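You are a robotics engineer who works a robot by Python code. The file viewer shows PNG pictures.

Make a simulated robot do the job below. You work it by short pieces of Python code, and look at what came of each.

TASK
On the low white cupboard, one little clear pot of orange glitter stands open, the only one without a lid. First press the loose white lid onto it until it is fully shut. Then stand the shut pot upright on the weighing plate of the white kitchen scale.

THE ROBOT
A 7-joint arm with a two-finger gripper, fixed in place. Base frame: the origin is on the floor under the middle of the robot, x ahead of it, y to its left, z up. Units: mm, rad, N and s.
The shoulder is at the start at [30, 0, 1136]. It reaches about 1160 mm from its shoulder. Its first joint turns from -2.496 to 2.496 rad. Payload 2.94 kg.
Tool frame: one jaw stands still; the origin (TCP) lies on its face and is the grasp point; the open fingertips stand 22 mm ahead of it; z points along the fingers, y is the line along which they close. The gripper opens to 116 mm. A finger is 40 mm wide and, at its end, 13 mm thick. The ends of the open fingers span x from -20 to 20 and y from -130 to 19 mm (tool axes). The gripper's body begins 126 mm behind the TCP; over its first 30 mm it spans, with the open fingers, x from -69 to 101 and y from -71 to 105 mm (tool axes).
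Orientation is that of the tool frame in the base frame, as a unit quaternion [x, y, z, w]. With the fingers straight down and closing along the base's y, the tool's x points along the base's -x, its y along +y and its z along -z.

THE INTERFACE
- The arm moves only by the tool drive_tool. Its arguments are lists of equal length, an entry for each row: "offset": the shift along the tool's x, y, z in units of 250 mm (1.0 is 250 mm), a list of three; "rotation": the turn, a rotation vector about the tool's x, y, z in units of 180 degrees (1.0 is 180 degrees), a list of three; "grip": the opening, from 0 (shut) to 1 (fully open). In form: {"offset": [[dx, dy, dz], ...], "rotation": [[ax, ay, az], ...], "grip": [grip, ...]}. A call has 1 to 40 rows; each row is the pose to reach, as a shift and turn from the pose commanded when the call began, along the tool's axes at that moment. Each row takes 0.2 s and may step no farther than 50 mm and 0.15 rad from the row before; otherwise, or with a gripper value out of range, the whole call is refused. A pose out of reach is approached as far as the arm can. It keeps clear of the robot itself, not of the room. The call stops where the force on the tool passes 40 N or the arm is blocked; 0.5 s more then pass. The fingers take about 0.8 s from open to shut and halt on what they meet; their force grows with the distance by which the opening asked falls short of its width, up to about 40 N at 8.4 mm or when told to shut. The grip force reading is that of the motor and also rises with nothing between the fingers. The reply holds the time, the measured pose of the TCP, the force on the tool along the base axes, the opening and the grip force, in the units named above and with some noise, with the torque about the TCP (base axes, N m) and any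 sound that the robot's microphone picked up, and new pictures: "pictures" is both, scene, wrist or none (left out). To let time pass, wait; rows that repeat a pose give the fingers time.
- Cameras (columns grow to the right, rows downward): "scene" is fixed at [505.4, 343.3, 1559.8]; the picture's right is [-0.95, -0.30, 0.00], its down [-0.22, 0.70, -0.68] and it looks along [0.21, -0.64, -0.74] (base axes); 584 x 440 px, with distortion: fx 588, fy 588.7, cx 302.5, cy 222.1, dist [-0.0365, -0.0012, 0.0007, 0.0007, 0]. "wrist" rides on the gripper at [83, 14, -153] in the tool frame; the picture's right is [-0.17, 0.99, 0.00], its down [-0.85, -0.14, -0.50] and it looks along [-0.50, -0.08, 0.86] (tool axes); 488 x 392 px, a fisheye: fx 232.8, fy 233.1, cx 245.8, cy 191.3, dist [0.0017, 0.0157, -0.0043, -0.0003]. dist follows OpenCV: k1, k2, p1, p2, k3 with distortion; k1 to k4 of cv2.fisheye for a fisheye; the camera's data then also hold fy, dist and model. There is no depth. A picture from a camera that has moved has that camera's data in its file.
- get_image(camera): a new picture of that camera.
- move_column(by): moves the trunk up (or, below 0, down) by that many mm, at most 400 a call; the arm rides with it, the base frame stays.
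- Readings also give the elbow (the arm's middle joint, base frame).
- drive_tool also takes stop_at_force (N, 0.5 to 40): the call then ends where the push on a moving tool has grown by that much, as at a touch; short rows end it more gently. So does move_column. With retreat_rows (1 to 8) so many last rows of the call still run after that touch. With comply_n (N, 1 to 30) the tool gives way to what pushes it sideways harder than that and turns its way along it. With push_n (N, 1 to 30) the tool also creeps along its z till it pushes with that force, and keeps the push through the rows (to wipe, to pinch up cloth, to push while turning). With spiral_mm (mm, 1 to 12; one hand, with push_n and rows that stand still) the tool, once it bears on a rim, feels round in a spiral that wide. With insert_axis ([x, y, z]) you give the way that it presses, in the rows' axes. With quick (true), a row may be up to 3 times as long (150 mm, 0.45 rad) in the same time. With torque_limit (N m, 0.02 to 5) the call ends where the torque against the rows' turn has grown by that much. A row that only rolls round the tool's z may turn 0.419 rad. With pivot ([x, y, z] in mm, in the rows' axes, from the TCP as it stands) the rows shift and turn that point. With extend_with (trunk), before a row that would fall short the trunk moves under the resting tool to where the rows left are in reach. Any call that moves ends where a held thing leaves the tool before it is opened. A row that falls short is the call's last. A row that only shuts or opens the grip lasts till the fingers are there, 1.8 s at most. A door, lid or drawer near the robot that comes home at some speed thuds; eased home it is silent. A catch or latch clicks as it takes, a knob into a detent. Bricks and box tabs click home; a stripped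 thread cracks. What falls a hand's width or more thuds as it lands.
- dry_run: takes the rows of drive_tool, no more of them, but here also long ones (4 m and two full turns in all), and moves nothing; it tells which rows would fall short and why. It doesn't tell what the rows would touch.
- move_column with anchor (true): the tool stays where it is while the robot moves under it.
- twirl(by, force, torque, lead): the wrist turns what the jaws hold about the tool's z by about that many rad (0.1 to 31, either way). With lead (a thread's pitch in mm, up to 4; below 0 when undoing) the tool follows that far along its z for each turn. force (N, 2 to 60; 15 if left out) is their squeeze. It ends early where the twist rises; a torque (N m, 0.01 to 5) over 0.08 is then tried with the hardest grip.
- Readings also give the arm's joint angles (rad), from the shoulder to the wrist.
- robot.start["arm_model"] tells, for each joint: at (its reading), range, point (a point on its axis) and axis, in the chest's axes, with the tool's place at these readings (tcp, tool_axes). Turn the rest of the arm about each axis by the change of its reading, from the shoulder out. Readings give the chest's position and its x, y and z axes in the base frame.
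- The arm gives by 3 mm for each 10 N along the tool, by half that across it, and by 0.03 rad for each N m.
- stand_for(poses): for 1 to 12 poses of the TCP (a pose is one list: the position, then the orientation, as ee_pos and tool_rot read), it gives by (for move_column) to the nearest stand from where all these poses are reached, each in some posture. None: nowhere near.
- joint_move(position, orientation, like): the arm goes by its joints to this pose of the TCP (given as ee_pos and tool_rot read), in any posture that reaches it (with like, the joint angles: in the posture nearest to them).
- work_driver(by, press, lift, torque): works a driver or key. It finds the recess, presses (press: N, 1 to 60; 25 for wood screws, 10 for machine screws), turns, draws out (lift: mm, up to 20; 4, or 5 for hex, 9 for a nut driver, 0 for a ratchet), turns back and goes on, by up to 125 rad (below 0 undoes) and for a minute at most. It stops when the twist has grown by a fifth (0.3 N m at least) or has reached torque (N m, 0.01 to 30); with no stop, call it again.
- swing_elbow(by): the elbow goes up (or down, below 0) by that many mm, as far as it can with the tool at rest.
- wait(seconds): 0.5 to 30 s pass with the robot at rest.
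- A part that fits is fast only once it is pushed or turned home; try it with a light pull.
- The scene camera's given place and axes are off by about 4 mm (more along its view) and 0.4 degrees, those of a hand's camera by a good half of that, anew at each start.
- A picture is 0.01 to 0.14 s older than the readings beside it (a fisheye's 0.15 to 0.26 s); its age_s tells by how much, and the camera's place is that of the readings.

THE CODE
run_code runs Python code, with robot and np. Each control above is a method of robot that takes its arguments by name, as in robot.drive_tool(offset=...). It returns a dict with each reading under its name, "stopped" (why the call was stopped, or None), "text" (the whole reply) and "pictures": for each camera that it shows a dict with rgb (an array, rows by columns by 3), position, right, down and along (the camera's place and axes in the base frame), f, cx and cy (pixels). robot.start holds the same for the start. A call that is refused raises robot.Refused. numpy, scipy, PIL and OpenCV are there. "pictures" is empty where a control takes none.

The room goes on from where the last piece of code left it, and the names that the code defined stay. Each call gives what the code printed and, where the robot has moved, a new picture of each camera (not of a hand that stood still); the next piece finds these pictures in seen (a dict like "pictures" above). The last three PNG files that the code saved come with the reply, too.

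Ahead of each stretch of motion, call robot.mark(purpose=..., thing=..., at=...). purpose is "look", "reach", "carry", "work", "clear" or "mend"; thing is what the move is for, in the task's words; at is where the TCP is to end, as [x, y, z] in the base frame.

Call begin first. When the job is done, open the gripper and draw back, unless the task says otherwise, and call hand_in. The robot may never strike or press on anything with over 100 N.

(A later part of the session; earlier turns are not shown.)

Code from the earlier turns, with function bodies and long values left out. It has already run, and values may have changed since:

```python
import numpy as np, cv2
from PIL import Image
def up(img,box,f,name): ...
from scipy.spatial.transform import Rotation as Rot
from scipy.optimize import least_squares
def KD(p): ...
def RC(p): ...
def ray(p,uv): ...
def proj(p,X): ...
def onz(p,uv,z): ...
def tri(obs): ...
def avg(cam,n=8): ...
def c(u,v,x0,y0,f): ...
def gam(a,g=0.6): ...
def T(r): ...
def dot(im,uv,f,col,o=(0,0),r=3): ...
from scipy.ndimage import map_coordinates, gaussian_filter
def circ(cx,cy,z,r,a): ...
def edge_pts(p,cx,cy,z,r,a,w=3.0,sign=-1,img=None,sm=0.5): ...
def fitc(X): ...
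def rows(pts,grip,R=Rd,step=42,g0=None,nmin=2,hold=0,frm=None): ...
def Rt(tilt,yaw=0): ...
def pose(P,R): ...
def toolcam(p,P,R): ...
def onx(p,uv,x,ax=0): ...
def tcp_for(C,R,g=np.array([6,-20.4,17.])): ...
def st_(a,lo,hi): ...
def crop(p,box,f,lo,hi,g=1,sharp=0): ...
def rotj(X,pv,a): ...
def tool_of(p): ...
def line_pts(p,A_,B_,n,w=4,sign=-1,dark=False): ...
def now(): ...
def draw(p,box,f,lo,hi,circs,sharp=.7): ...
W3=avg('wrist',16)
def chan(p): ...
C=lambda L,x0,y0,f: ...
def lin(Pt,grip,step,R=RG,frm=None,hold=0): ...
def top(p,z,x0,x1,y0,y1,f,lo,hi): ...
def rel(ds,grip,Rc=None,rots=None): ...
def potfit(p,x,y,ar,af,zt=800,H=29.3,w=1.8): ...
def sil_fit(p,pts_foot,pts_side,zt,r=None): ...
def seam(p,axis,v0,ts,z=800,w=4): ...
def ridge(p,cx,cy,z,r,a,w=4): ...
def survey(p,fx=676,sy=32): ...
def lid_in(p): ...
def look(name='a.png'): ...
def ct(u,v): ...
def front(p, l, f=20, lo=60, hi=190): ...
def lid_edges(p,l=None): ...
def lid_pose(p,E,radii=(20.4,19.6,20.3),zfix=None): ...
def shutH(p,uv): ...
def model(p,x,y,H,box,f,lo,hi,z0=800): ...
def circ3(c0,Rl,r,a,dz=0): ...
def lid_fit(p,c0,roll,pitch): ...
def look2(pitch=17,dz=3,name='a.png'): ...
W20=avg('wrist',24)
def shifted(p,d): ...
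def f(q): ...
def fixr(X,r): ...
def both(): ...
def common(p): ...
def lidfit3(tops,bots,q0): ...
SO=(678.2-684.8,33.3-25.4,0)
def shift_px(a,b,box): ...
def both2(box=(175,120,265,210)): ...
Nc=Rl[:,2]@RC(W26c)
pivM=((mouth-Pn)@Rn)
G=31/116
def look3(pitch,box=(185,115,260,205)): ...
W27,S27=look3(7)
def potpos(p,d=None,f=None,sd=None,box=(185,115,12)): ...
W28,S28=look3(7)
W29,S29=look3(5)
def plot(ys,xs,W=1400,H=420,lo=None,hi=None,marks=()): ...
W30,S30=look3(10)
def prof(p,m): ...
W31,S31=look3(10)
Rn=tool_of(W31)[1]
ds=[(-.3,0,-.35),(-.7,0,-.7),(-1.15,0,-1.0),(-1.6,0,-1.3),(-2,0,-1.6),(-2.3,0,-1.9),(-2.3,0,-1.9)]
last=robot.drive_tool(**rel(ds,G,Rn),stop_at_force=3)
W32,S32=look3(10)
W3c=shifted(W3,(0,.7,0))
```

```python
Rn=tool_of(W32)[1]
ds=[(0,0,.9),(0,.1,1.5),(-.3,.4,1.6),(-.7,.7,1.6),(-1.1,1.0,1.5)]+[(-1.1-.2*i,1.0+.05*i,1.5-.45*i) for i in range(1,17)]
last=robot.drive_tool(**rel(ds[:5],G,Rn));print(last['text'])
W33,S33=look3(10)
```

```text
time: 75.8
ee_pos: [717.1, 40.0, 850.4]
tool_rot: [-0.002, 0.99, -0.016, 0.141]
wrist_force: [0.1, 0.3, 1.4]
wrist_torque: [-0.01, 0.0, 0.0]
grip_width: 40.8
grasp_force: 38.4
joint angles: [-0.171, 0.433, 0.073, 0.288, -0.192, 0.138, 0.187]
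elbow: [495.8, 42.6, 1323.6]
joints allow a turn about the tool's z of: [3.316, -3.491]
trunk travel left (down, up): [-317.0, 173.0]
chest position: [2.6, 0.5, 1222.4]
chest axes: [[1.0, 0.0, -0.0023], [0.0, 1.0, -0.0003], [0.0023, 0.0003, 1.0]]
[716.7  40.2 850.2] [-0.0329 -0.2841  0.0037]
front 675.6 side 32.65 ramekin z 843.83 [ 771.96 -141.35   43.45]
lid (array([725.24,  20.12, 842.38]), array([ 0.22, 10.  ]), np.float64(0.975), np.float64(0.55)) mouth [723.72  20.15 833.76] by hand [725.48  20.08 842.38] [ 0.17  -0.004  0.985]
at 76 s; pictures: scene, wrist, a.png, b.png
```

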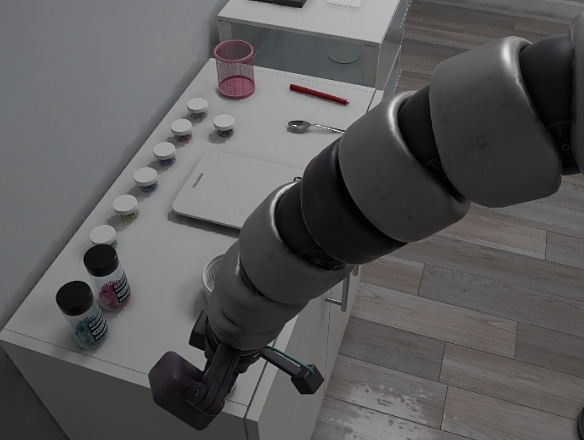

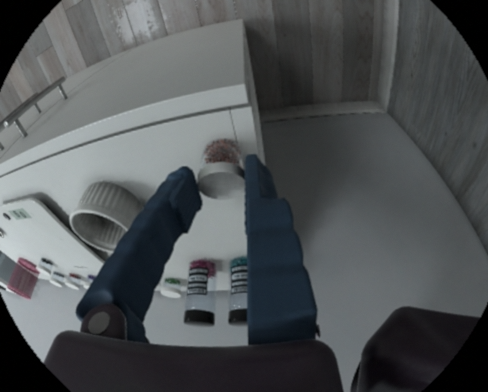

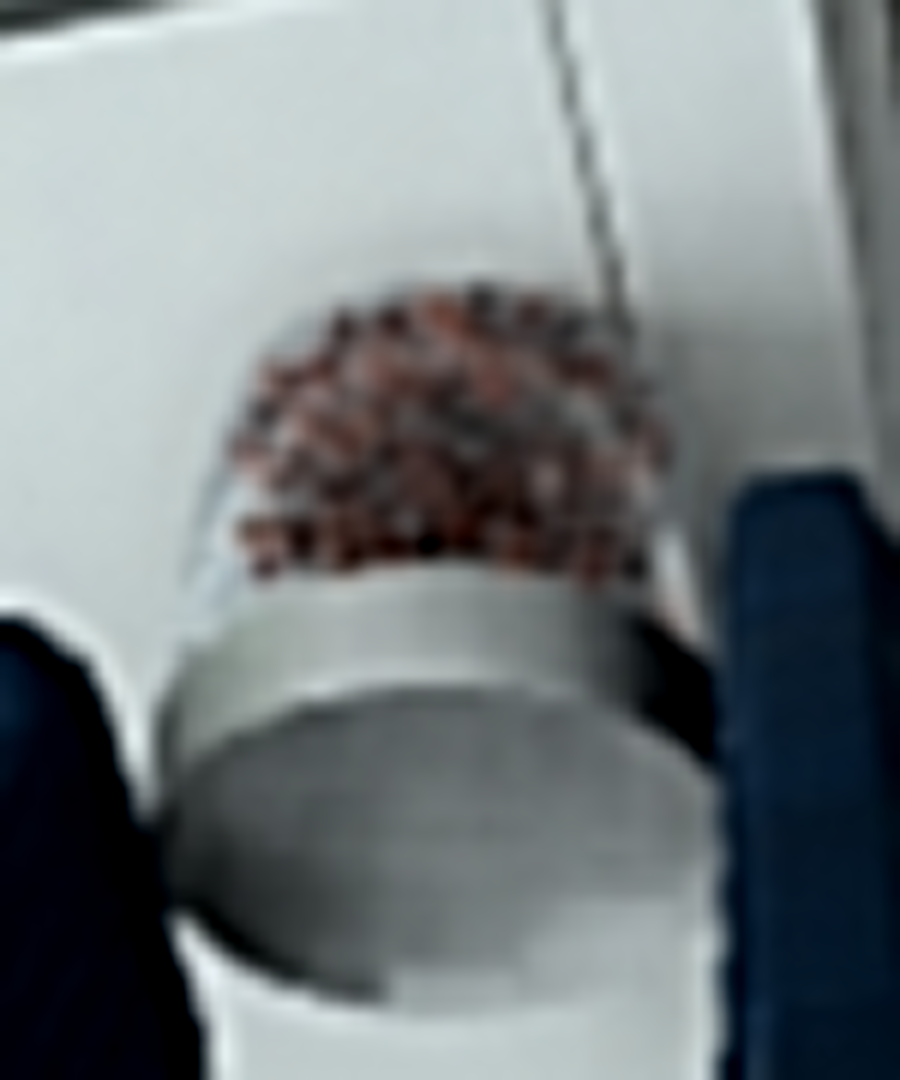

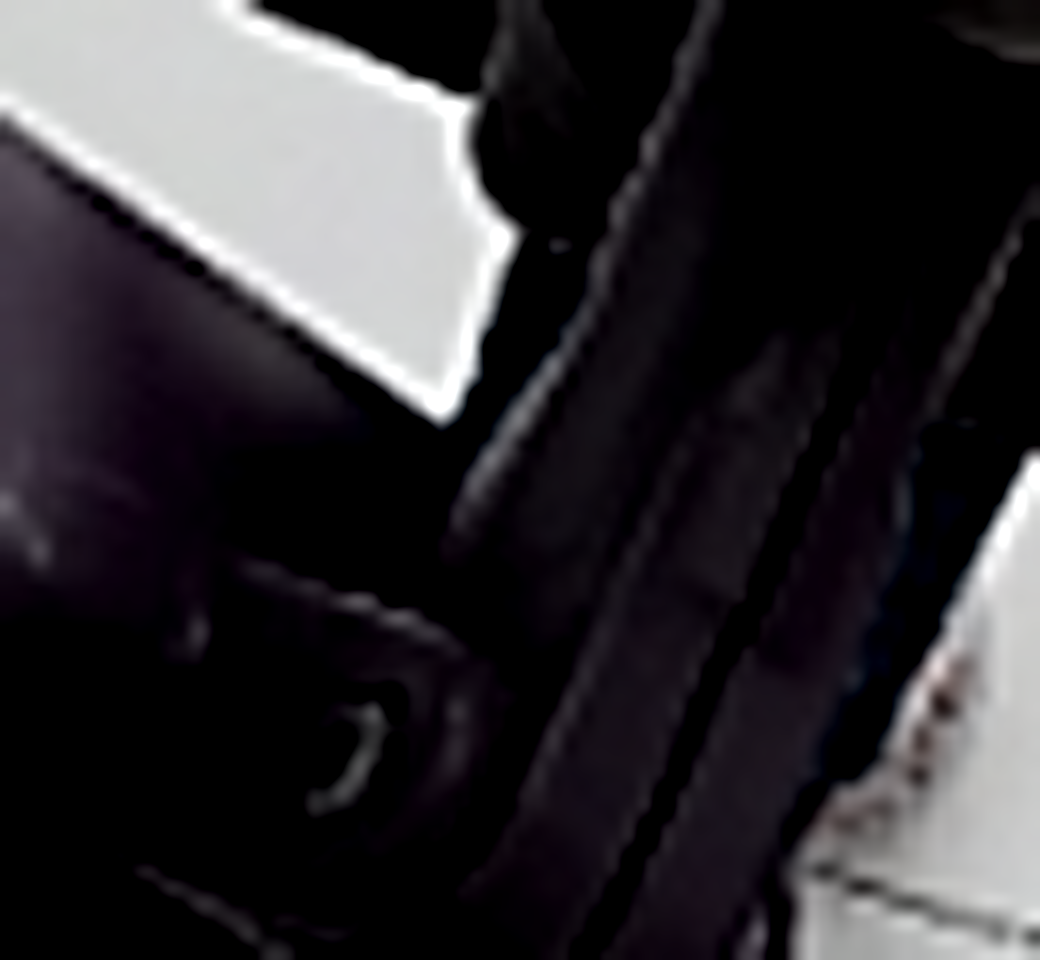

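```python
def g8(p): 
    g=np.log(p['f32'].mean(2)+20);g=gaussian_filter(g,.7)-gaussian_filter(g,5);return np.clip(128+g*350,0,255).astype(np.uint8)
REF=W31
mask=np.zeros((392,488),np.uint8);mask[15:325,8:470]=255
cv2.fillPoly(mask,[np.array([[60,392],[70,290],[150,175],[185,130],[262,130],[300,190],[330,300],[488,280],[488,392],[238,392],[238,205],[208,205],[188,250],[160,300],[160,392]])],0)
yy,xx=np.mgrid[:392,:488];mask[np.hypot(xx-245,yy-195)>243]=0
pts=cv2.goodFeaturesToTrack(g8(REF),250,.02,6,mask=mask).reshape(-1,2)
def depth_of(p,uv):
    if 180<uv[0]<250 and 255<uv[1]<328: return onx(p,uv,925)
    X=onz(p,uv,800)
    if 659<X[0]<1080 and X[1]<52:
        Y=onz(p,uv,835)
        if np.hypot(Y[0]-772,Y[1]+141)<52: return Y
        return onz(p,uv,815) if X[1]<-240 else X
    if X[0]<=659:
        Y=onx(p,uv,645)
        if Y[1]<52 and 0<Y[2]<830: return Y
    Y=onz(p,uv,0)
    return Y if Y[0]<1090 and ray(p,uv)[2]<0 else onx(p,uv,1090)
X3=np.array([depth_of(REF,u) for u in pts])
def withpose(p,pos,R):
    q=dict(p);q['position']=pos;q['right'],q['down'],q['along']=R[:,0],R[:,1],R[:,2];return q
def vo(p):
    g=proj(p,X3).astype(np.float32)
    n,st,er=cv2.calcOpticalFlowPyrLK(g8(REF),g8(p),pts.astype(np.float32),g.copy(),winSize=(11,11),maxLevel=0,flags=cv2.OPTFLOW_USE_INITIAL_FLOW,criteria=(3,50,.001))
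    ok=(st.ravel()>0)&(np.linalg.norm(n-g,axis=1)<4);R0_=RC(p)
    f=lambda q:(proj(withpose(p,p['position']+q[:3],Rot.from_rotvec(q[3:]/200).as_matrix()@R0_),X3[ok])-n[ok]).ravel()
    r=least_squares(f,np.zeros(6),loss='cauchy',f_scale=.2)
    return withpose(p,p['position']+r.x[:3],Rot.from_rotvec(r.x[3:]/200).as_matrix()@R0_),ok.sum(),np.median(abs(r.fun))
Mc=(np.array([726.78,18.66,834.08])-REF['position'])@RC(REF)
def pot_patch(p,ctr):
    gx,gy=np.meshgrid(np.arange(-19,1,.4),np.arange(-15,15,.4),indexing='ij');m=np.hypot(gx,gy)<19
    uv=proj(p,np.c_[gx[m]+ctr[0],gy[m]+ctr[1],np.full(m.sum(),803.)])
    o=[]
    for k in (0,2):
        g=np.log(p['f32'][...,k]+10);g=gaussian_filter(g,.7)-gaussian_filter(g,2.5);v=map_coordinates(g,[uv[:,1],uv[:,0]],order=3);o.append((v-v.mean())/v.std())
    return np.concatenate(o)
PREF=pot_patch(REF,(725.9,18.57))
from scipy.optimize import minimize
def state(p,name=''):
    v,n,e=vo(p);m=v['position']+RC(v)@Mc
    best=min((minimize(lambda a:-np.mean(pot_patch(v,a)*PREF),m[:2]+[dx,0],method='Nelder-Mead',options=dict(xatol=.02,fatol=1e-4,initial_simplex=m[:2]+[dx,0]+np.array([[0,0],[.5,0],[0,.5]]))) for dx in (-4,-2.5,-1,.5)),key=lambda r:r.fun)
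    nn=RC(v)@Nc
    print(name,n,round(e,2),'mouth',m.round(2),'pot',best.x.round(2),'lid-pot',(m[:2]-best.x).round(2),'ncc',round(-best.fun,2),'pitch/roll',np.degrees([nn[0],-nn[1]]).round(1));return v,m,best.x
for n,p in (('27',W27),('28',W28),('29',W29),('30',W30),('31',W31),('32',W32),('33',W33)): state(p,n)
```

```text
27 141 0.17 mouth [740.74  19.6  831.84] pot [735.98  19.79] lid-pot [ 4.77 -0.19] ncc 0.83 pitch/roll [6.7 1.4]
28 142 0.18 mouth [734.57  19.33 830.99] pot [731.74  19.18] lid-pot [2.83 0.15] ncc 0.84 pitch/roll [6.8 0.1]
29 142 0.22 mouth [732.32  18.28 830.85] pot [730.03  18.2 ] lid-pot [2.29 0.07] ncc 0.83 pitch/roll [ 5.9 -0.1]
30 144 0.09 mouth [729.77  19.24 832.23] pot [726.82  19.  ] lid-pot [2.94 0.24] ncc 0.92 pitch/roll [9.8 0.3]
31 145 0.0 mouth [726.78  18.66 834.08] pot [725.9   18.57] lid-pot [0.88 0.09] ncc 1.0 pitch/roll [9.8 0.3]
32 145 0.08 mouth [724.73  18.62 832.76] pot [723.66  18.43] lid-pot [1.07 0.19] ncc 0.89 pitch/roll [9.7 0.3]
33 140 0.09 mouth [724.03  19.03 833.17] pot [722.21  18.7 ] lid-pot [1.82 0.33] ncc 0.84 pitch/roll [9.8 0.3]
at 76 s; pictures: none, as the robot has not moved
```

```python
r=robot.wait(seconds=0.6);print(r['mean force'],r['wrist_torque'])
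W34=avg('wrist',24);state(W34,'34');
```

```text
[-0.2, -0.04, 0.43] [0.01, 0.01, -0.04]
34 138 0.11 mouth [722.66  19.59 832.65] pot [721.39  19.1 ] lid-pot [1.27 0.49] ncc 0.87 pitch/roll [9.8 0.3]
at 76 s; pictures: scene, wrist
```

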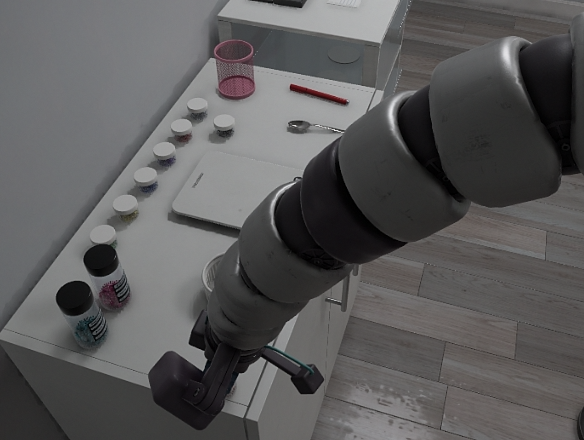

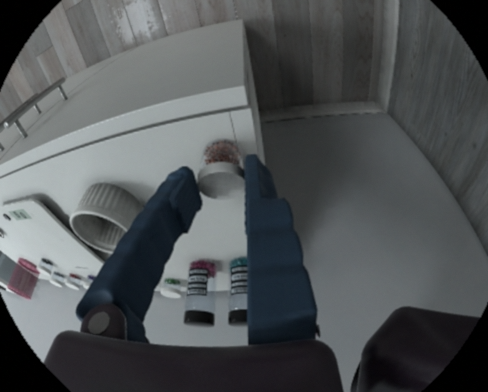

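```python
import time
Rn=tool_of(W34)[1]
zs_=np.r_[.1,.3,.6,np.arange(1,6.6,.4)]
last=robot.drive_tool(**rel([(-.05*z,0,-z) for z in zs_],G,Rn),stop_at_force=3);print(last['text'])
r=robot.wait(seconds=0.6);print(r['mean force'],r['wrist_torque'])
def look4(n):
    p=avg('wrist',24);state(p,n);Image.fromarray(crop(p,(185,115,260,205),12,30,190,1,1)).save('a.png');return p
W35=look4('35')
```

```text
time: 78.7
ee_pos: [717.5, 39.4, 850.4]
tool_rot: [-0.002, 0.99, -0.015, 0.14]
wrist_force: [-0.6, -0.1, 0.1]
wrist_torque: [-0.01, -0.02, 0.0]
grip_width: 40.8
grasp_force: 38.1
joint angles: [-0.171, 0.433, 0.075, 0.286, -0.187, 0.14, 0.18]
elbow: [496.9, 41.2, 1325.0]
joints allow a turn about the tool's z of: [3.316, -3.491]
trunk travel left (down, up): [-317.0, 173.0]
chest position: [2.6, 0.5, 1222.4]
chest axes: [[1.0, 0.0, -0.0024], [0.0, 1.0, -0.0003], [0.0024, 0.0003, 1.0]]
stopped in row 9: the force on the tool changed by as much as was asked; the commanded pose now lies on the row's line, as far along as the tool got
[0.32, 0.29, -0.29] [0.0, 0.0, -0.02]
35 138 0.1 mouth [723.3   19.41 831.95] pot [721.07  19.44] lid-pot [ 2.22 -0.03] ncc 0.91 pitch/roll [9.8 0.3]
at 79 s; pictures: scene, wrist, a.png
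```

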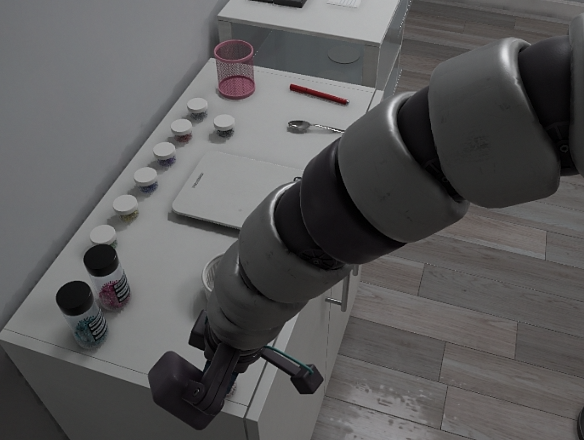

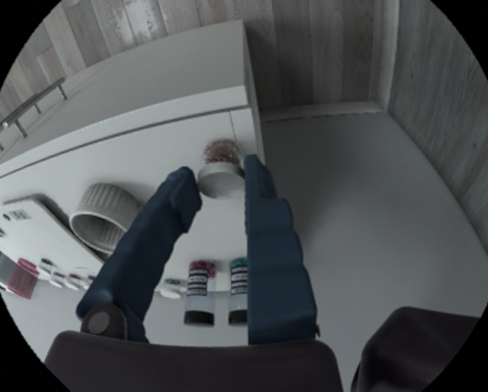

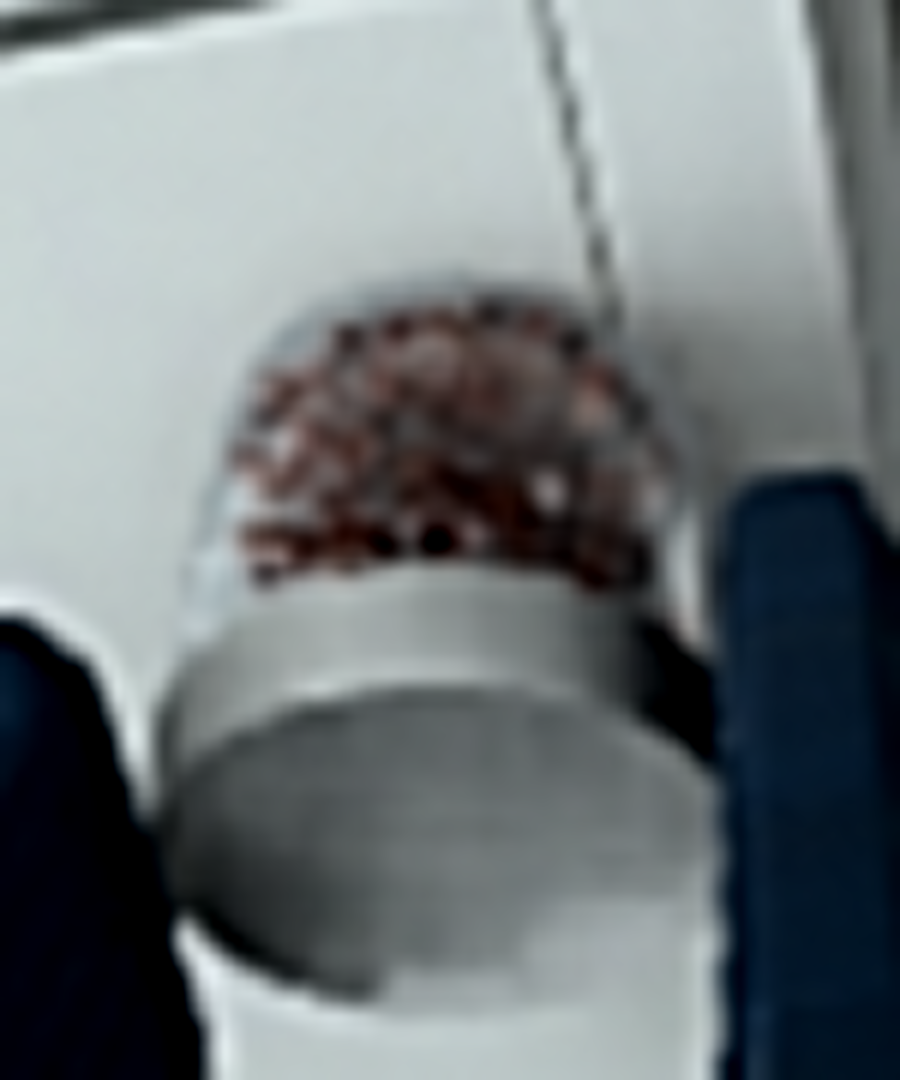

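```python
robot.mark(purpose='mend',thing='loose white lid onto the pot of orange glitter',at=[712,39.5,842])
Rn=tool_of(W35)[1]
t=np.arange(1,9)/8;u=10*t**3-15*t**4+6*t**5
ds=[(-1.7*a**2,.15*a,1.6*min(1,2.5*tt)) for a,tt in zip(u,t)];rs=[(-.004*a,-.171*a,0) for a in u]
ds+=[ds[-1]]*3;rs+=[rs[-1]]*3
last=robot.drive_tool(**rel(ds,G,Rn,rs),pivot=pivM.tolist());print(last['text'])
W36=look4('36')
```

```text
time: 81.9
ee_pos: [713.3, 40.3, 850.6]
tool_rot: [-0.003, 0.975, -0.018, 0.222]
wrist_force: [0.3, 0.9, 0.1]
mean force: [-0.12, -0.11, 0.16]
wrist_torque: [0.01, -0.02, 0.03]
grip_width: 40.8
grasp_force: 37.6
joint angles: [0.133, 0.41, -0.22, 0.351, -0.426, 0.021, 0.731]
elbow: [472.7, 50.6, 1325.0]
joints allow a turn about the tool's z of: [2.443, -4.538]
trunk travel left (down, up): [-317.0, 173.0]
chest position: [2.5, 0.4, 1222.4]
chest axes: [[1.0, -0.0001, -0.0023], [0.0001, 1.0, -0.0002], [0.0023, 0.0002, 1.0]]
36 114 0.39 mouth [722.15  19.47 832.61] pot [720.42  20.27] lid-pot [ 1.74 -0.8 ] ncc 0.57 pitch/roll [ 0.2 -0. ]
at 82 s; pictures: scene, wrist, a.png
```

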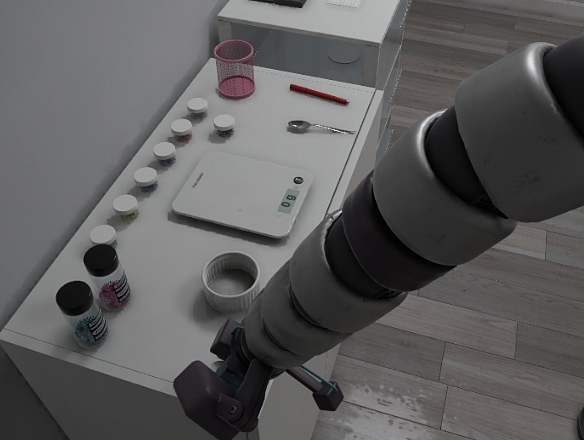

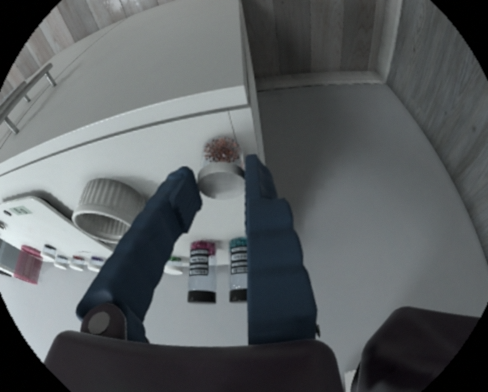

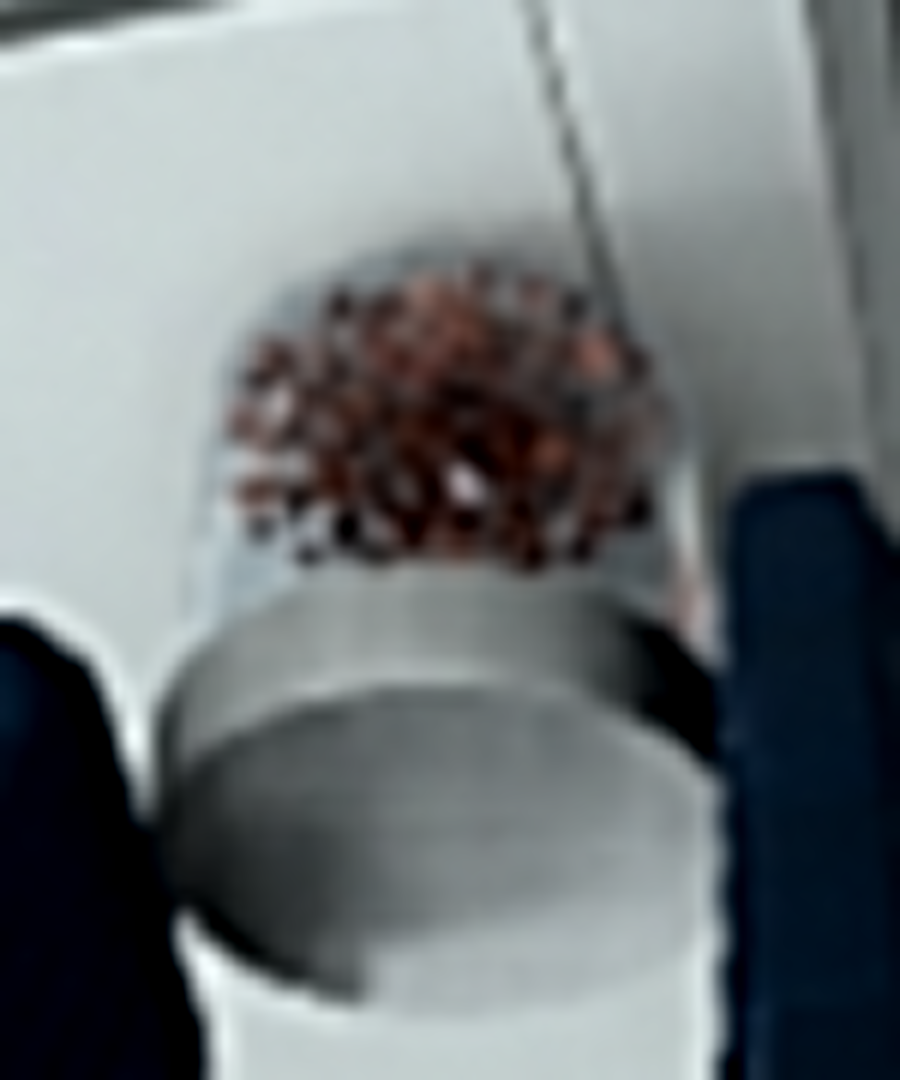

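```python
allrays=ray(REF,np.c_[xx.ravel(),yy.ravel()].astype(float))
def derot(p):
    uv=proj(p,p['position']+allrays*100).astype(np.float32).reshape(392,488,2)
    q=withpose(p,p['position'],RC(REF));q['f32']=cv2.remap(p['f32'].astype(np.float32),uv[...,0],uv[...,1],cv2.INTER_CUBIC)
    q['ok']=cv2.remap(mask,uv[...,0],uv[...,1],cv2.INTER_NEAREST);return q
def vo(p0):
    p=derot(p0);g=proj(p,X3).astype(np.float32)
    n,st,er=cv2.calcOpticalFlowPyrLK(g8(REF),g8(p),pts.astype(np.float32),g.copy(),winSize=(11,11),maxLevel=0,flags=cv2.OPTFLOW_USE_INITIAL_FLOW,criteria=(3,50,.001))
    gi=np.clip(g.round().astype(int),0,[487,391]);ok=(st.ravel()>0)&(np.linalg.norm(n-g,axis=1)<4)&(p['ok'][gi[:,1],gi[:,0]]>0);R0_=RC(p)
    f=lambda q:(proj(withpose(p,p['position']+q[:3],Rot.from_rotvec(q[3:]/200).as_matrix()@R0_),X3[ok])-n[ok]).ravel()
    r=least_squares(f,np.zeros(6),loss='cauchy',f_scale=.2)
    return withpose(p0,p['position']+r.x[:3],Rot.from_rotvec(r.x[3:]/200).as_matrix()@RC(p0)),ok.sum(),np.median(abs(r.fun))
W37=avg('wrist',24)
for n,p in (('34',W34),('35',W35),('36',W36),('37',W37)):
    v,m,pp=state(p,n);print('   seams',np.median(seam(v,0,678,np.arange(-60,25,10),w=6)),np.median(seam(v,1,33,[685,688,692,696,700])),prof(v,m))
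potpos(v,[(340,303),(388,295),(478,275)])
print(lid_fit(v,lid_in(v),0,0),lid_in(v))
```

```text
34 135 0.11 mouth [722.64  19.59 832.69] pot [721.39  19.09] lid-pot [1.25 0.5 ] ncc 0.87 pitch/roll [9.8 0.3]
   seams 678.2 33.3 [(np.float64(-17.7), np.float64(16.1), np.float64(-0.8)), (np.float64(-16.1), np.float64(17.0), np.float64(0.45))]
35 134 0.1 mouth [723.27  19.4  831.96] pot [721.06  19.43] lid-pot [ 2.21 -0.03] ncc 0.91 pitch/roll [9.8 0.3]
   seams 678.2 33.2 [(np.float64(-17.8), np.float64(17.0), np.float64(-0.4)), (np.float64(-16.2), np.float64(17.2), np.float64(0.5))]
code74:3: RuntimeWarning: invalid value encountered in log
  g=np.log(p['f32'].mean(2)+20);g=gaussian_filter(g,.7)-gaussian_filter(g,5);return np.clip(128+g*350,0,255).astype(np.uint8)
code74:3: RuntimeWarning: invalid value encountered in cast
  g=np.log(p['f32'].mean(2)+20);g=gaussian_filter(g,.7)-gaussian_filter(g,5);return np.clip(128+g*350,0,255).astype(np.uint8)
36 100 0.39 mouth [722.28  19.5  832.52] pot [720.46  20.31] lid-pot [ 1.82 -0.81] ncc 0.57 pitch/roll [ 0.2 -0.1]
   seams 677.8 33.5 [(np.float64(-17.1), np.float64(17.5), np.float64(0.2)), (np.float64(-17.7), np.float64(17.8), np.float64(0.05))]
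37 100 0.37 mouth [722.28  19.5  832.52] pot [720.46  20.31] lid-pot [ 1.82 -0.81] ncc 0.57 pitch/roll [ 0.2 -0.1]
   seams 677.8 33.5 [(np.float64(-17.1), np.float64(17.5), np.float64(0.2)), (np.float64(-17.7), np.float64(17.8), np.float64(0.05))]
dots [720.67  20.43]
(array([722.36,  19.45, 841.3 ]), array([0.51, 0.38]), np.float64(0.98), np.float64(0.45)) [722.52051352  19.39673121 841.3028211 ]
at 82 s; pictures: none, as the robot has not moved
```

```python
def g8(p): 
    g=np.log(np.clip(p['f32'].mean(2),0,None)+20);g=gaussian_filter(g,.7)-gaussian_filter(g,5);return np.clip(128+g*350,0,255).astype(np.uint8)
Rn=tool_of(W37)[1]
u=[.15,.5,.85,1,1,1,1]
last=robot.drive_tool(**rel([(-1.25*a,.7*a,0) for a in u],G,Rn));print(last['text'])
W38=look4('38');v,m,pp=state(W38);print(prof(v,m))
```

```text
time: 83.4
ee_pos: [710.2, 40.9, 851.0]
tool_rot: [-0.003, 0.975, -0.018, 0.222]
wrist_force: [-1.1, -0.2, 0.0]
mean force: [0.3, -0.27, -0.12]
wrist_torque: [0.01, -0.01, -0.05]
grip_width: 40.8
grasp_force: 38.7
joint angles: [0.136, 0.408, -0.227, 0.353, -0.422, 0.019, 0.737]
elbow: [471.5, 50.6, 1328.2]
joints allow a turn about the tool's z of: [2.443, -4.538]
trunk travel left (down, up): [-317.0, 173.0]
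chest position: [2.5, 0.4, 1222.4]
chest axes: [[1.0, 0.0, -0.0023], [0.0, 1.0, -0.0002], [0.0023, 0.0002, 1.0]]
38 101 0.37 mouth [720.06  20.59 833.35] pot [720.44  20.12] lid-pot [-0.39  0.47] ncc 0.68 pitch/roll [ 0.3 -0. ]
 101 0.37 mouth [720.06  20.59 833.35] pot [720.44  20.12] lid-pot [-0.39  0.47] ncc 0.68 pitch/roll [ 0.3 -0. ]
[(np.float64(-17.4), np.float64(16.4), np.float64(-0.5)), (np.float64(-17.8), np.float64(17.0), np.float64(-0.4))]
at 83 s; pictures: scene, wrist, a.png
```

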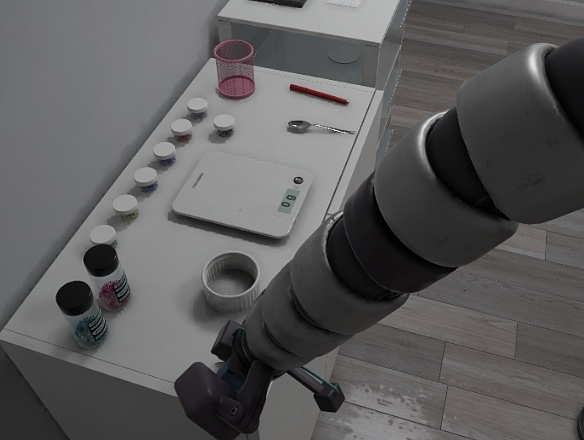

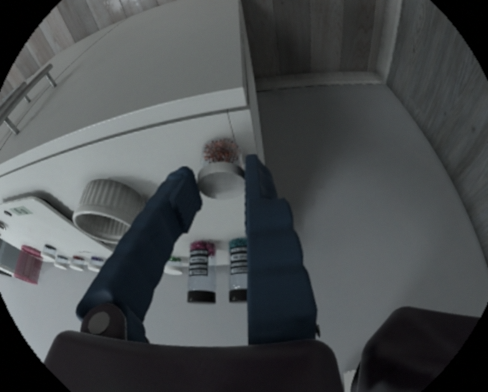

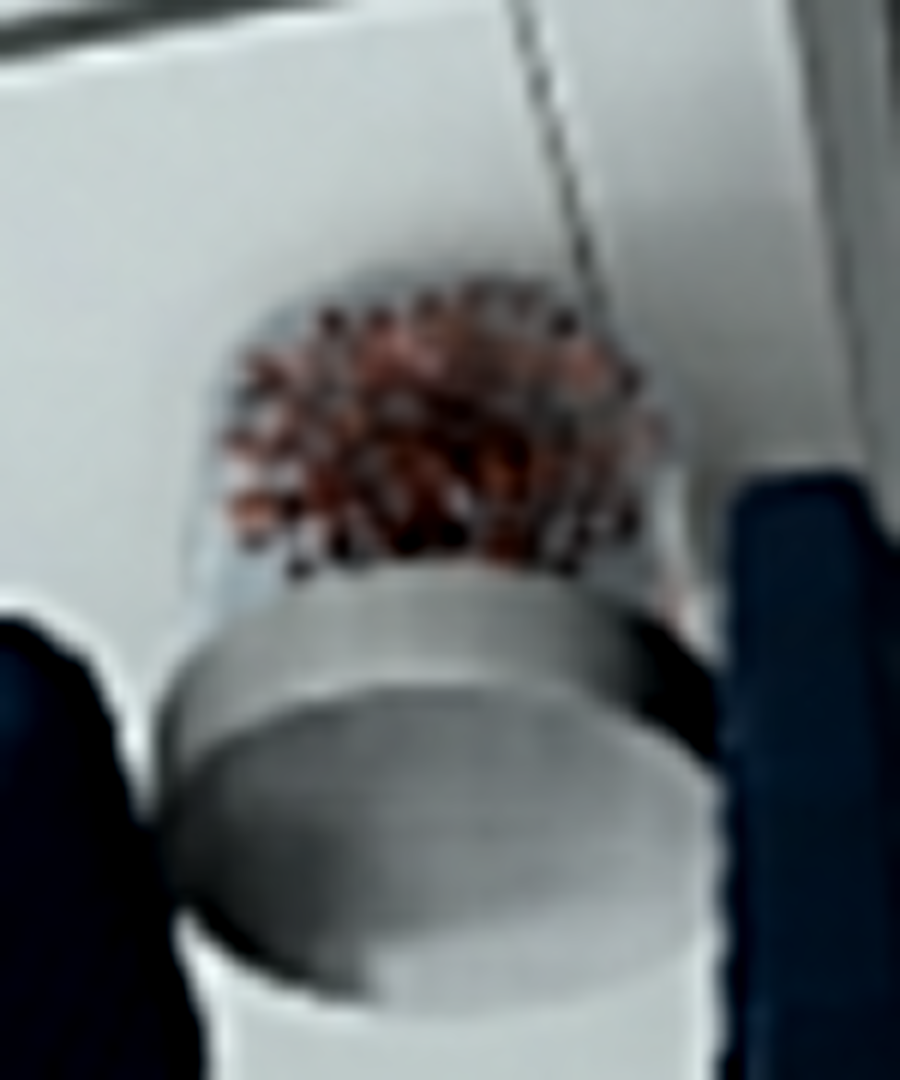

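```python
Rn=tool_of(W38)[1]
ds=[(.2,-.05,-.1),(.5,-.15,-.3),(.7,-.22,-.6)]+[(.7,-.22,-z) for z in (1,1.4,1.8,2.2,2.6,3,3.4,3.8,4.1,4.1,4.1,4.1)]
last=robot.drive_tool(**rel(ds,G,Rn));print(last['text'])
W39=look4('39');v,m,pp=state(W39);print(prof(v,m))
```

```text
time: 86.5
ee_pos: [711.8, 40.6, 848.0]
tool_rot: [0.001, 0.974, -0.018, 0.227]
wrist_force: [-0.1, 1.4, 4.0]
mean force: [-0.22, -0.13, 3.61]
wrist_torque: [-0.09, -0.02, 0.0]
grip_width: 40.8
grasp_force: 38.0
joint angles: [0.182, 0.41, -0.269, 0.349, -0.41, 0.019, 0.775]
elbow: [470.2, 53.9, 1321.0]
joints allow a turn about the tool's z of: [2.443, -4.538]
trunk travel left (down, up): [-317.0, 173.0]
chest position: [3.7, 0.4, 1221.4]
chest axes: [[1.0, 0.0, -0.002], [0.0, 1.0, -0.0002], [0.002, 0.0002, 1.0]]
39 98 0.34 mouth [720.94  20.3  830.69] pot [720.41  20.08] lid-pot [0.53 0.22] ncc 0.57 pitch/roll [-0.1  0. ]
 98 0.34 mouth [720.94  20.3  830.69] pot [720.41  20.08] lid-pot [0.53 0.22] ncc 0.57 pitch/roll [-0.1  0. ]
[(np.float64(-17.4), np.float64(16.5), np.float64(-0.45)), (np.float64(-17.6), np.float64(16.5), np.float64(-0.55))]
at 87 s; pictures: scene, wrist, a.png
```

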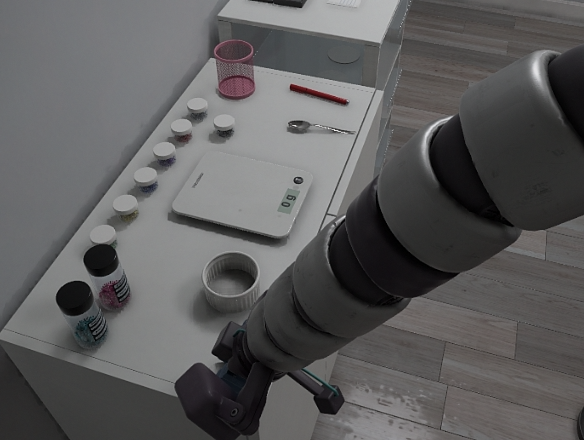

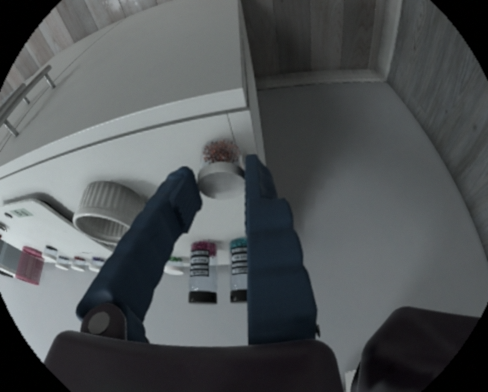

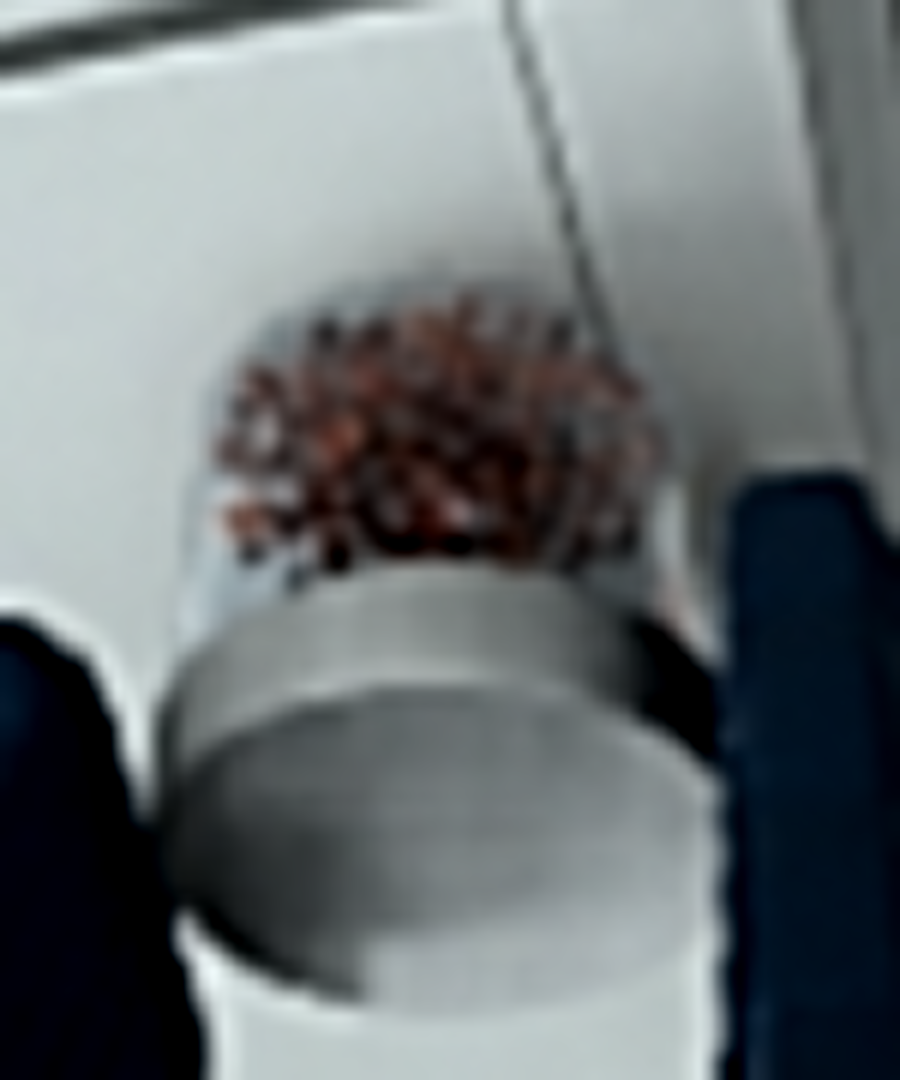

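```python
robot.mark(purpose='work',thing='loose white lid onto the pot of orange glitter',at=[712,40.5,841])
Rn=tool_of(W39)[1]
ii=np.array([.7,2,3.5,5,6.5,8,9,9,9,9])
last=robot.drive_tool(**rel([(-.2*i,0,-i) for i in ii],G,Rn,[(.001*i,0,0) for i in ii]),pivot=pivM.tolist());print(last['text'])
W40=look4('40');v,m,pp=state(W40);print(prof(v,m),lid_fit(v,lid_in(v),0,0))
```

```text
time: 88.6
ee_pos: [711.5, 40.8, 846.5]
tool_rot: [0.001, 0.973, -0.02, 0.231]
wrist_force: [1.5, 0.2, 25.3]
mean force: [1.3, 0.25, 25.17]
wrist_torque: [-0.51, -0.09, 0.0]
grip_width: 40.8
grasp_force: 38.2
joint angles: [0.236, 0.412, -0.318, 0.342, -0.401, 0.021, 0.815]
elbow: [465.8, 52.7, 1314.9]
joints allow a turn about the tool's z of: [2.443, -4.887]
trunk travel left (down, up): [-317.0, 173.0]
chest position: [0.1, 0.4, 1222.4]
chest axes: [[1.0, 0.0, -0.0006], [0.0, 1.0, -0.0001], [0.0006, 0.0001, 1.0]]
40 98 0.43 mouth [719.54  20.39 829.78] pot [718.4   20.49] lid-pot [ 1.13 -0.1 ] ncc 0.54 pitch/roll [-0.8 -0.4]
 98 0.43 mouth [719.54  20.39 829.78] pot [718.4   20.49] lid-pot [ 1.13 -0.1 ] ncc 0.54 pitch/roll [-0.8 -0.4]
[(np.float64(-17.3), np.float64(16.4), np.float64(-0.45)), (np.float64(-17.5), np.float64(16.5), np.float64(-0.5))] (array([719.52,  20.31, 838.56]), array([0.62, 1.5 ]), np.float64(0.991), np.float64(0.41))
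at 89 s; pictures: scene, wrist, a.png
```

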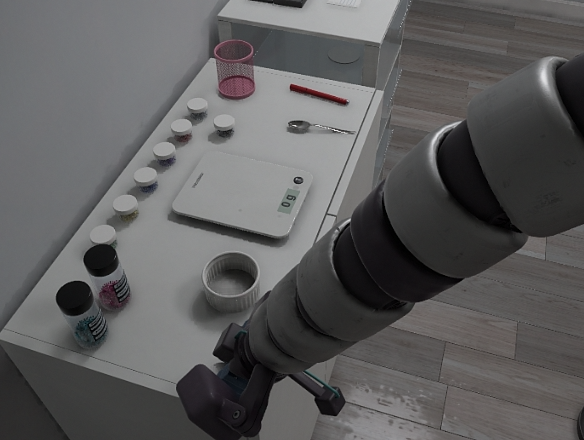

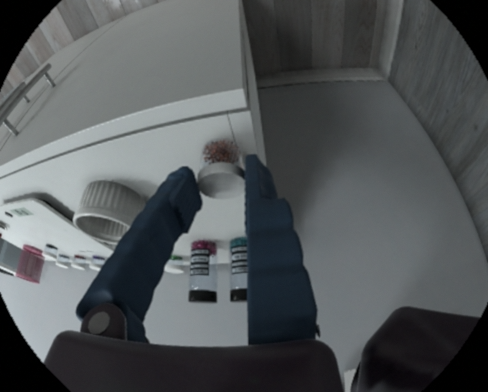

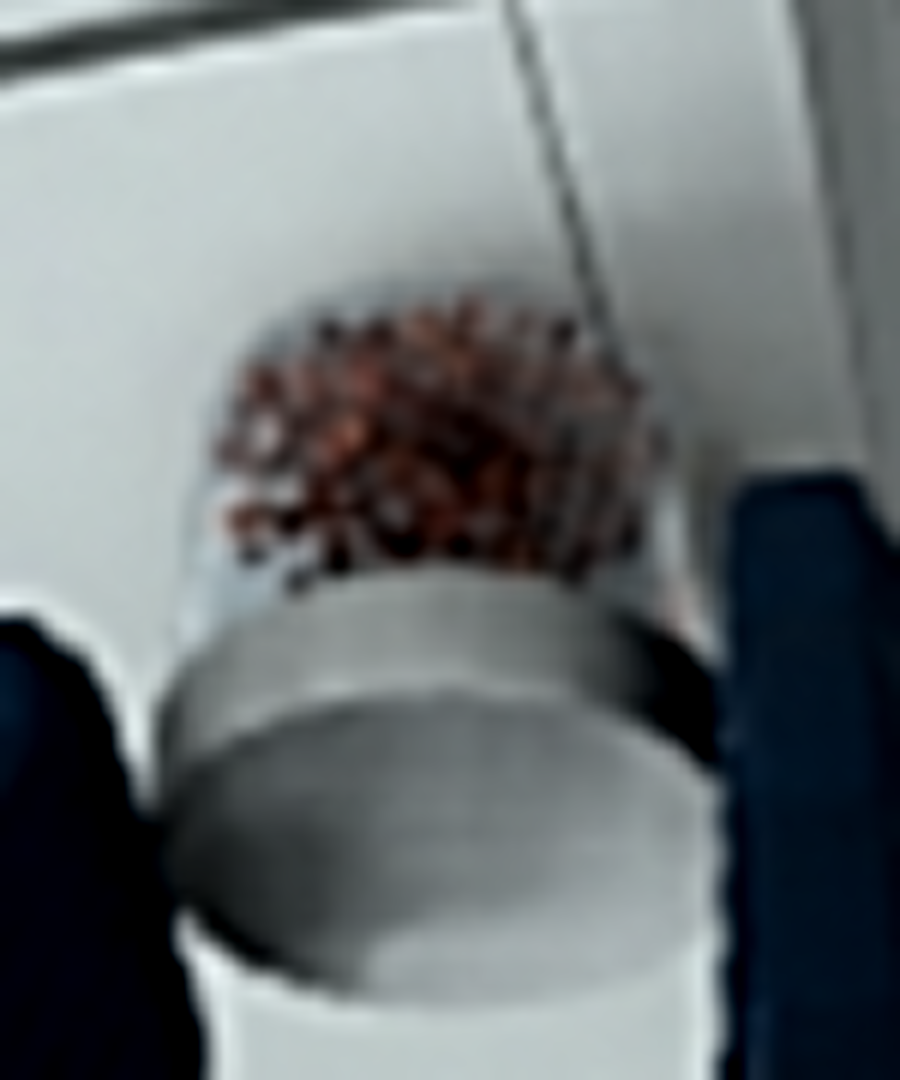

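```python
robot.mark(purpose='reach',thing='top of the white lid',at=[714,13,866])
Rn=tool_of(W40)[1]
ii=np.array([1.5,4.5,7.5,9.5,10.2,10.2,10.2])
last=robot.drive_tool(**rel([(.08*i,0,i) for i in ii],G,Rn,[(-.0006*i,0,0) for i in ii]),pivot=pivM.tolist());print(last['text'])
W41=look4('41');v,m,pp=state(W41);print(lid_fit(v,lid_in(v),0,0))
```

```text
time: 90.1
ee_pos: [711.6, 39.2, 848.0]
tool_rot: [0.003, 0.974, -0.016, 0.226]
wrist_force: [-0.4, 0.0, 2.0]
mean force: [0.58, 0.56, 2.16]
wrist_torque: [-0.11, -0.03, -0.02]
grip_width: 40.8
grasp_force: 37.6
joint angles: [0.166, 0.408, -0.251, 0.353, -0.415, 0.016, 0.764]
elbow: [468.8, 48.8, 1320.0]
joints allow a turn about the tool's z of: [2.443, -4.712]
trunk travel left (down, up): [-317.0, 173.0]
chest position: [1.5, -0.3, 1222.9]
chest axes: [[1.0, 0.0, -0.0021], [0.0, 1.0, -0.0002], [0.0021, 0.0002, 1.0]]
41 100 0.41 mouth [719.62  19.29 831.21] pot [719.11  19.44] lid-pot [ 0.51 -0.15] ncc 0.59 pitch/roll [-0.1  0.4]
 100 0.41 mouth [719.62  19.29 831.21] pot [719.11  19.44] lid-pot [ 0.51 -0.15] ncc 0.59 pitch/roll [-0.1  0.4]
(array([719.69,  19.08, 839.99]), array([1.15, 2.15]), np.float64(0.987), np.float64(0.5))
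at 90 s; pictures: scene, wrist, a.png
```

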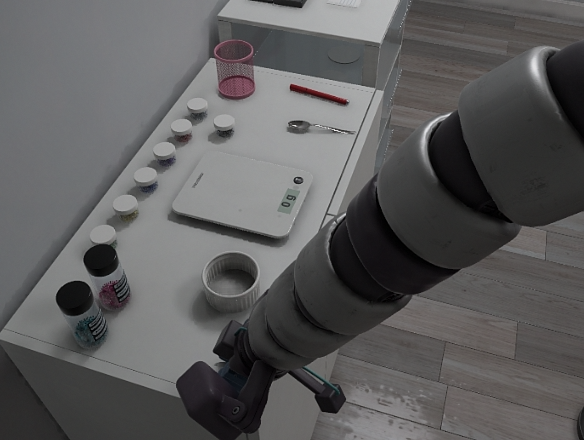

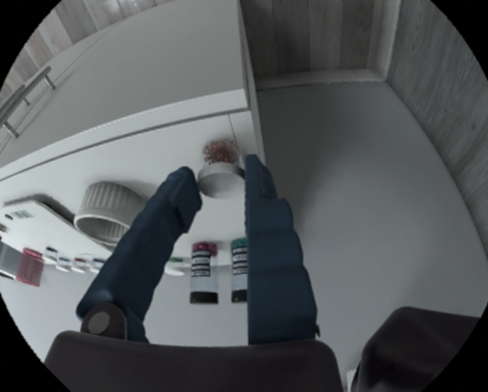

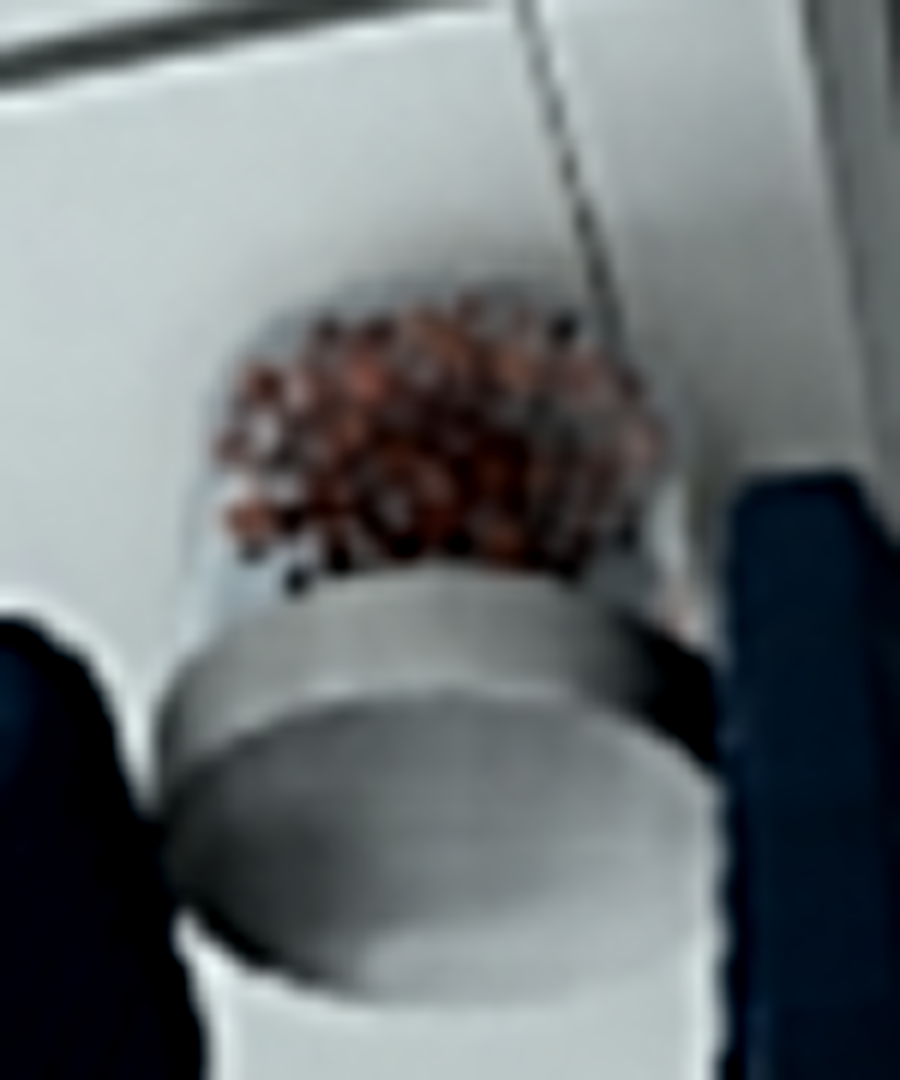

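```python
Rn=tool_of(W41)[1]
ds=[(0,.1,.5),(0,.1,.7),(0,.1,.7),(0,.1,.7),(0,.3,.7),(0,1.5,.7),(0,3,.9),(0,4,1.5)]
gs=np.array([31,36,40,44,48,52,54,54])/116
last=robot.drive_tool(**rel(ds,gs,Rn));print(last['text'])
W42=avg('wrist',24);v,m,pp=state(W42)
Image.fromarray(crop(W42,(180,115,260,205),12,30,190,1,1)).save('a.png')
```

```text
time: 92.2
ee_pos: [712.3, 45.7, 849.2]
tool_rot: [0.0, 0.974, -0.019, 0.225]
wrist_force: [-0.4, -0.6, 0.7]
wrist_torque: [0.0, 0.03, 0.01]
grip_width: 52.5
grasp_force: 0.0
joint angles: [0.154, 0.41, -0.25, 0.349, -0.415, 0.021, 0.764]
elbow: [466.4, 56.8, 1323.6]
joints allow a turn about the tool's z of: [2.443, -4.538]
trunk travel left (down, up): [-317.0, 173.0]
chest position: [1.7, -0.2, 1222.9]
chest axes: [[1.0, 0.0, -0.0023], [0.0, 1.0, -0.0003], [0.0023, 0.0003, 1.0]]
 97 0.4 mouth [720.27  23.49 831.46] pot [718.72  26.41] lid-pot [ 1.55 -2.92] ncc 0.15 pitch/roll [0.2 0.1]
at 92 s; pictures: scene, wrist, a.png
```

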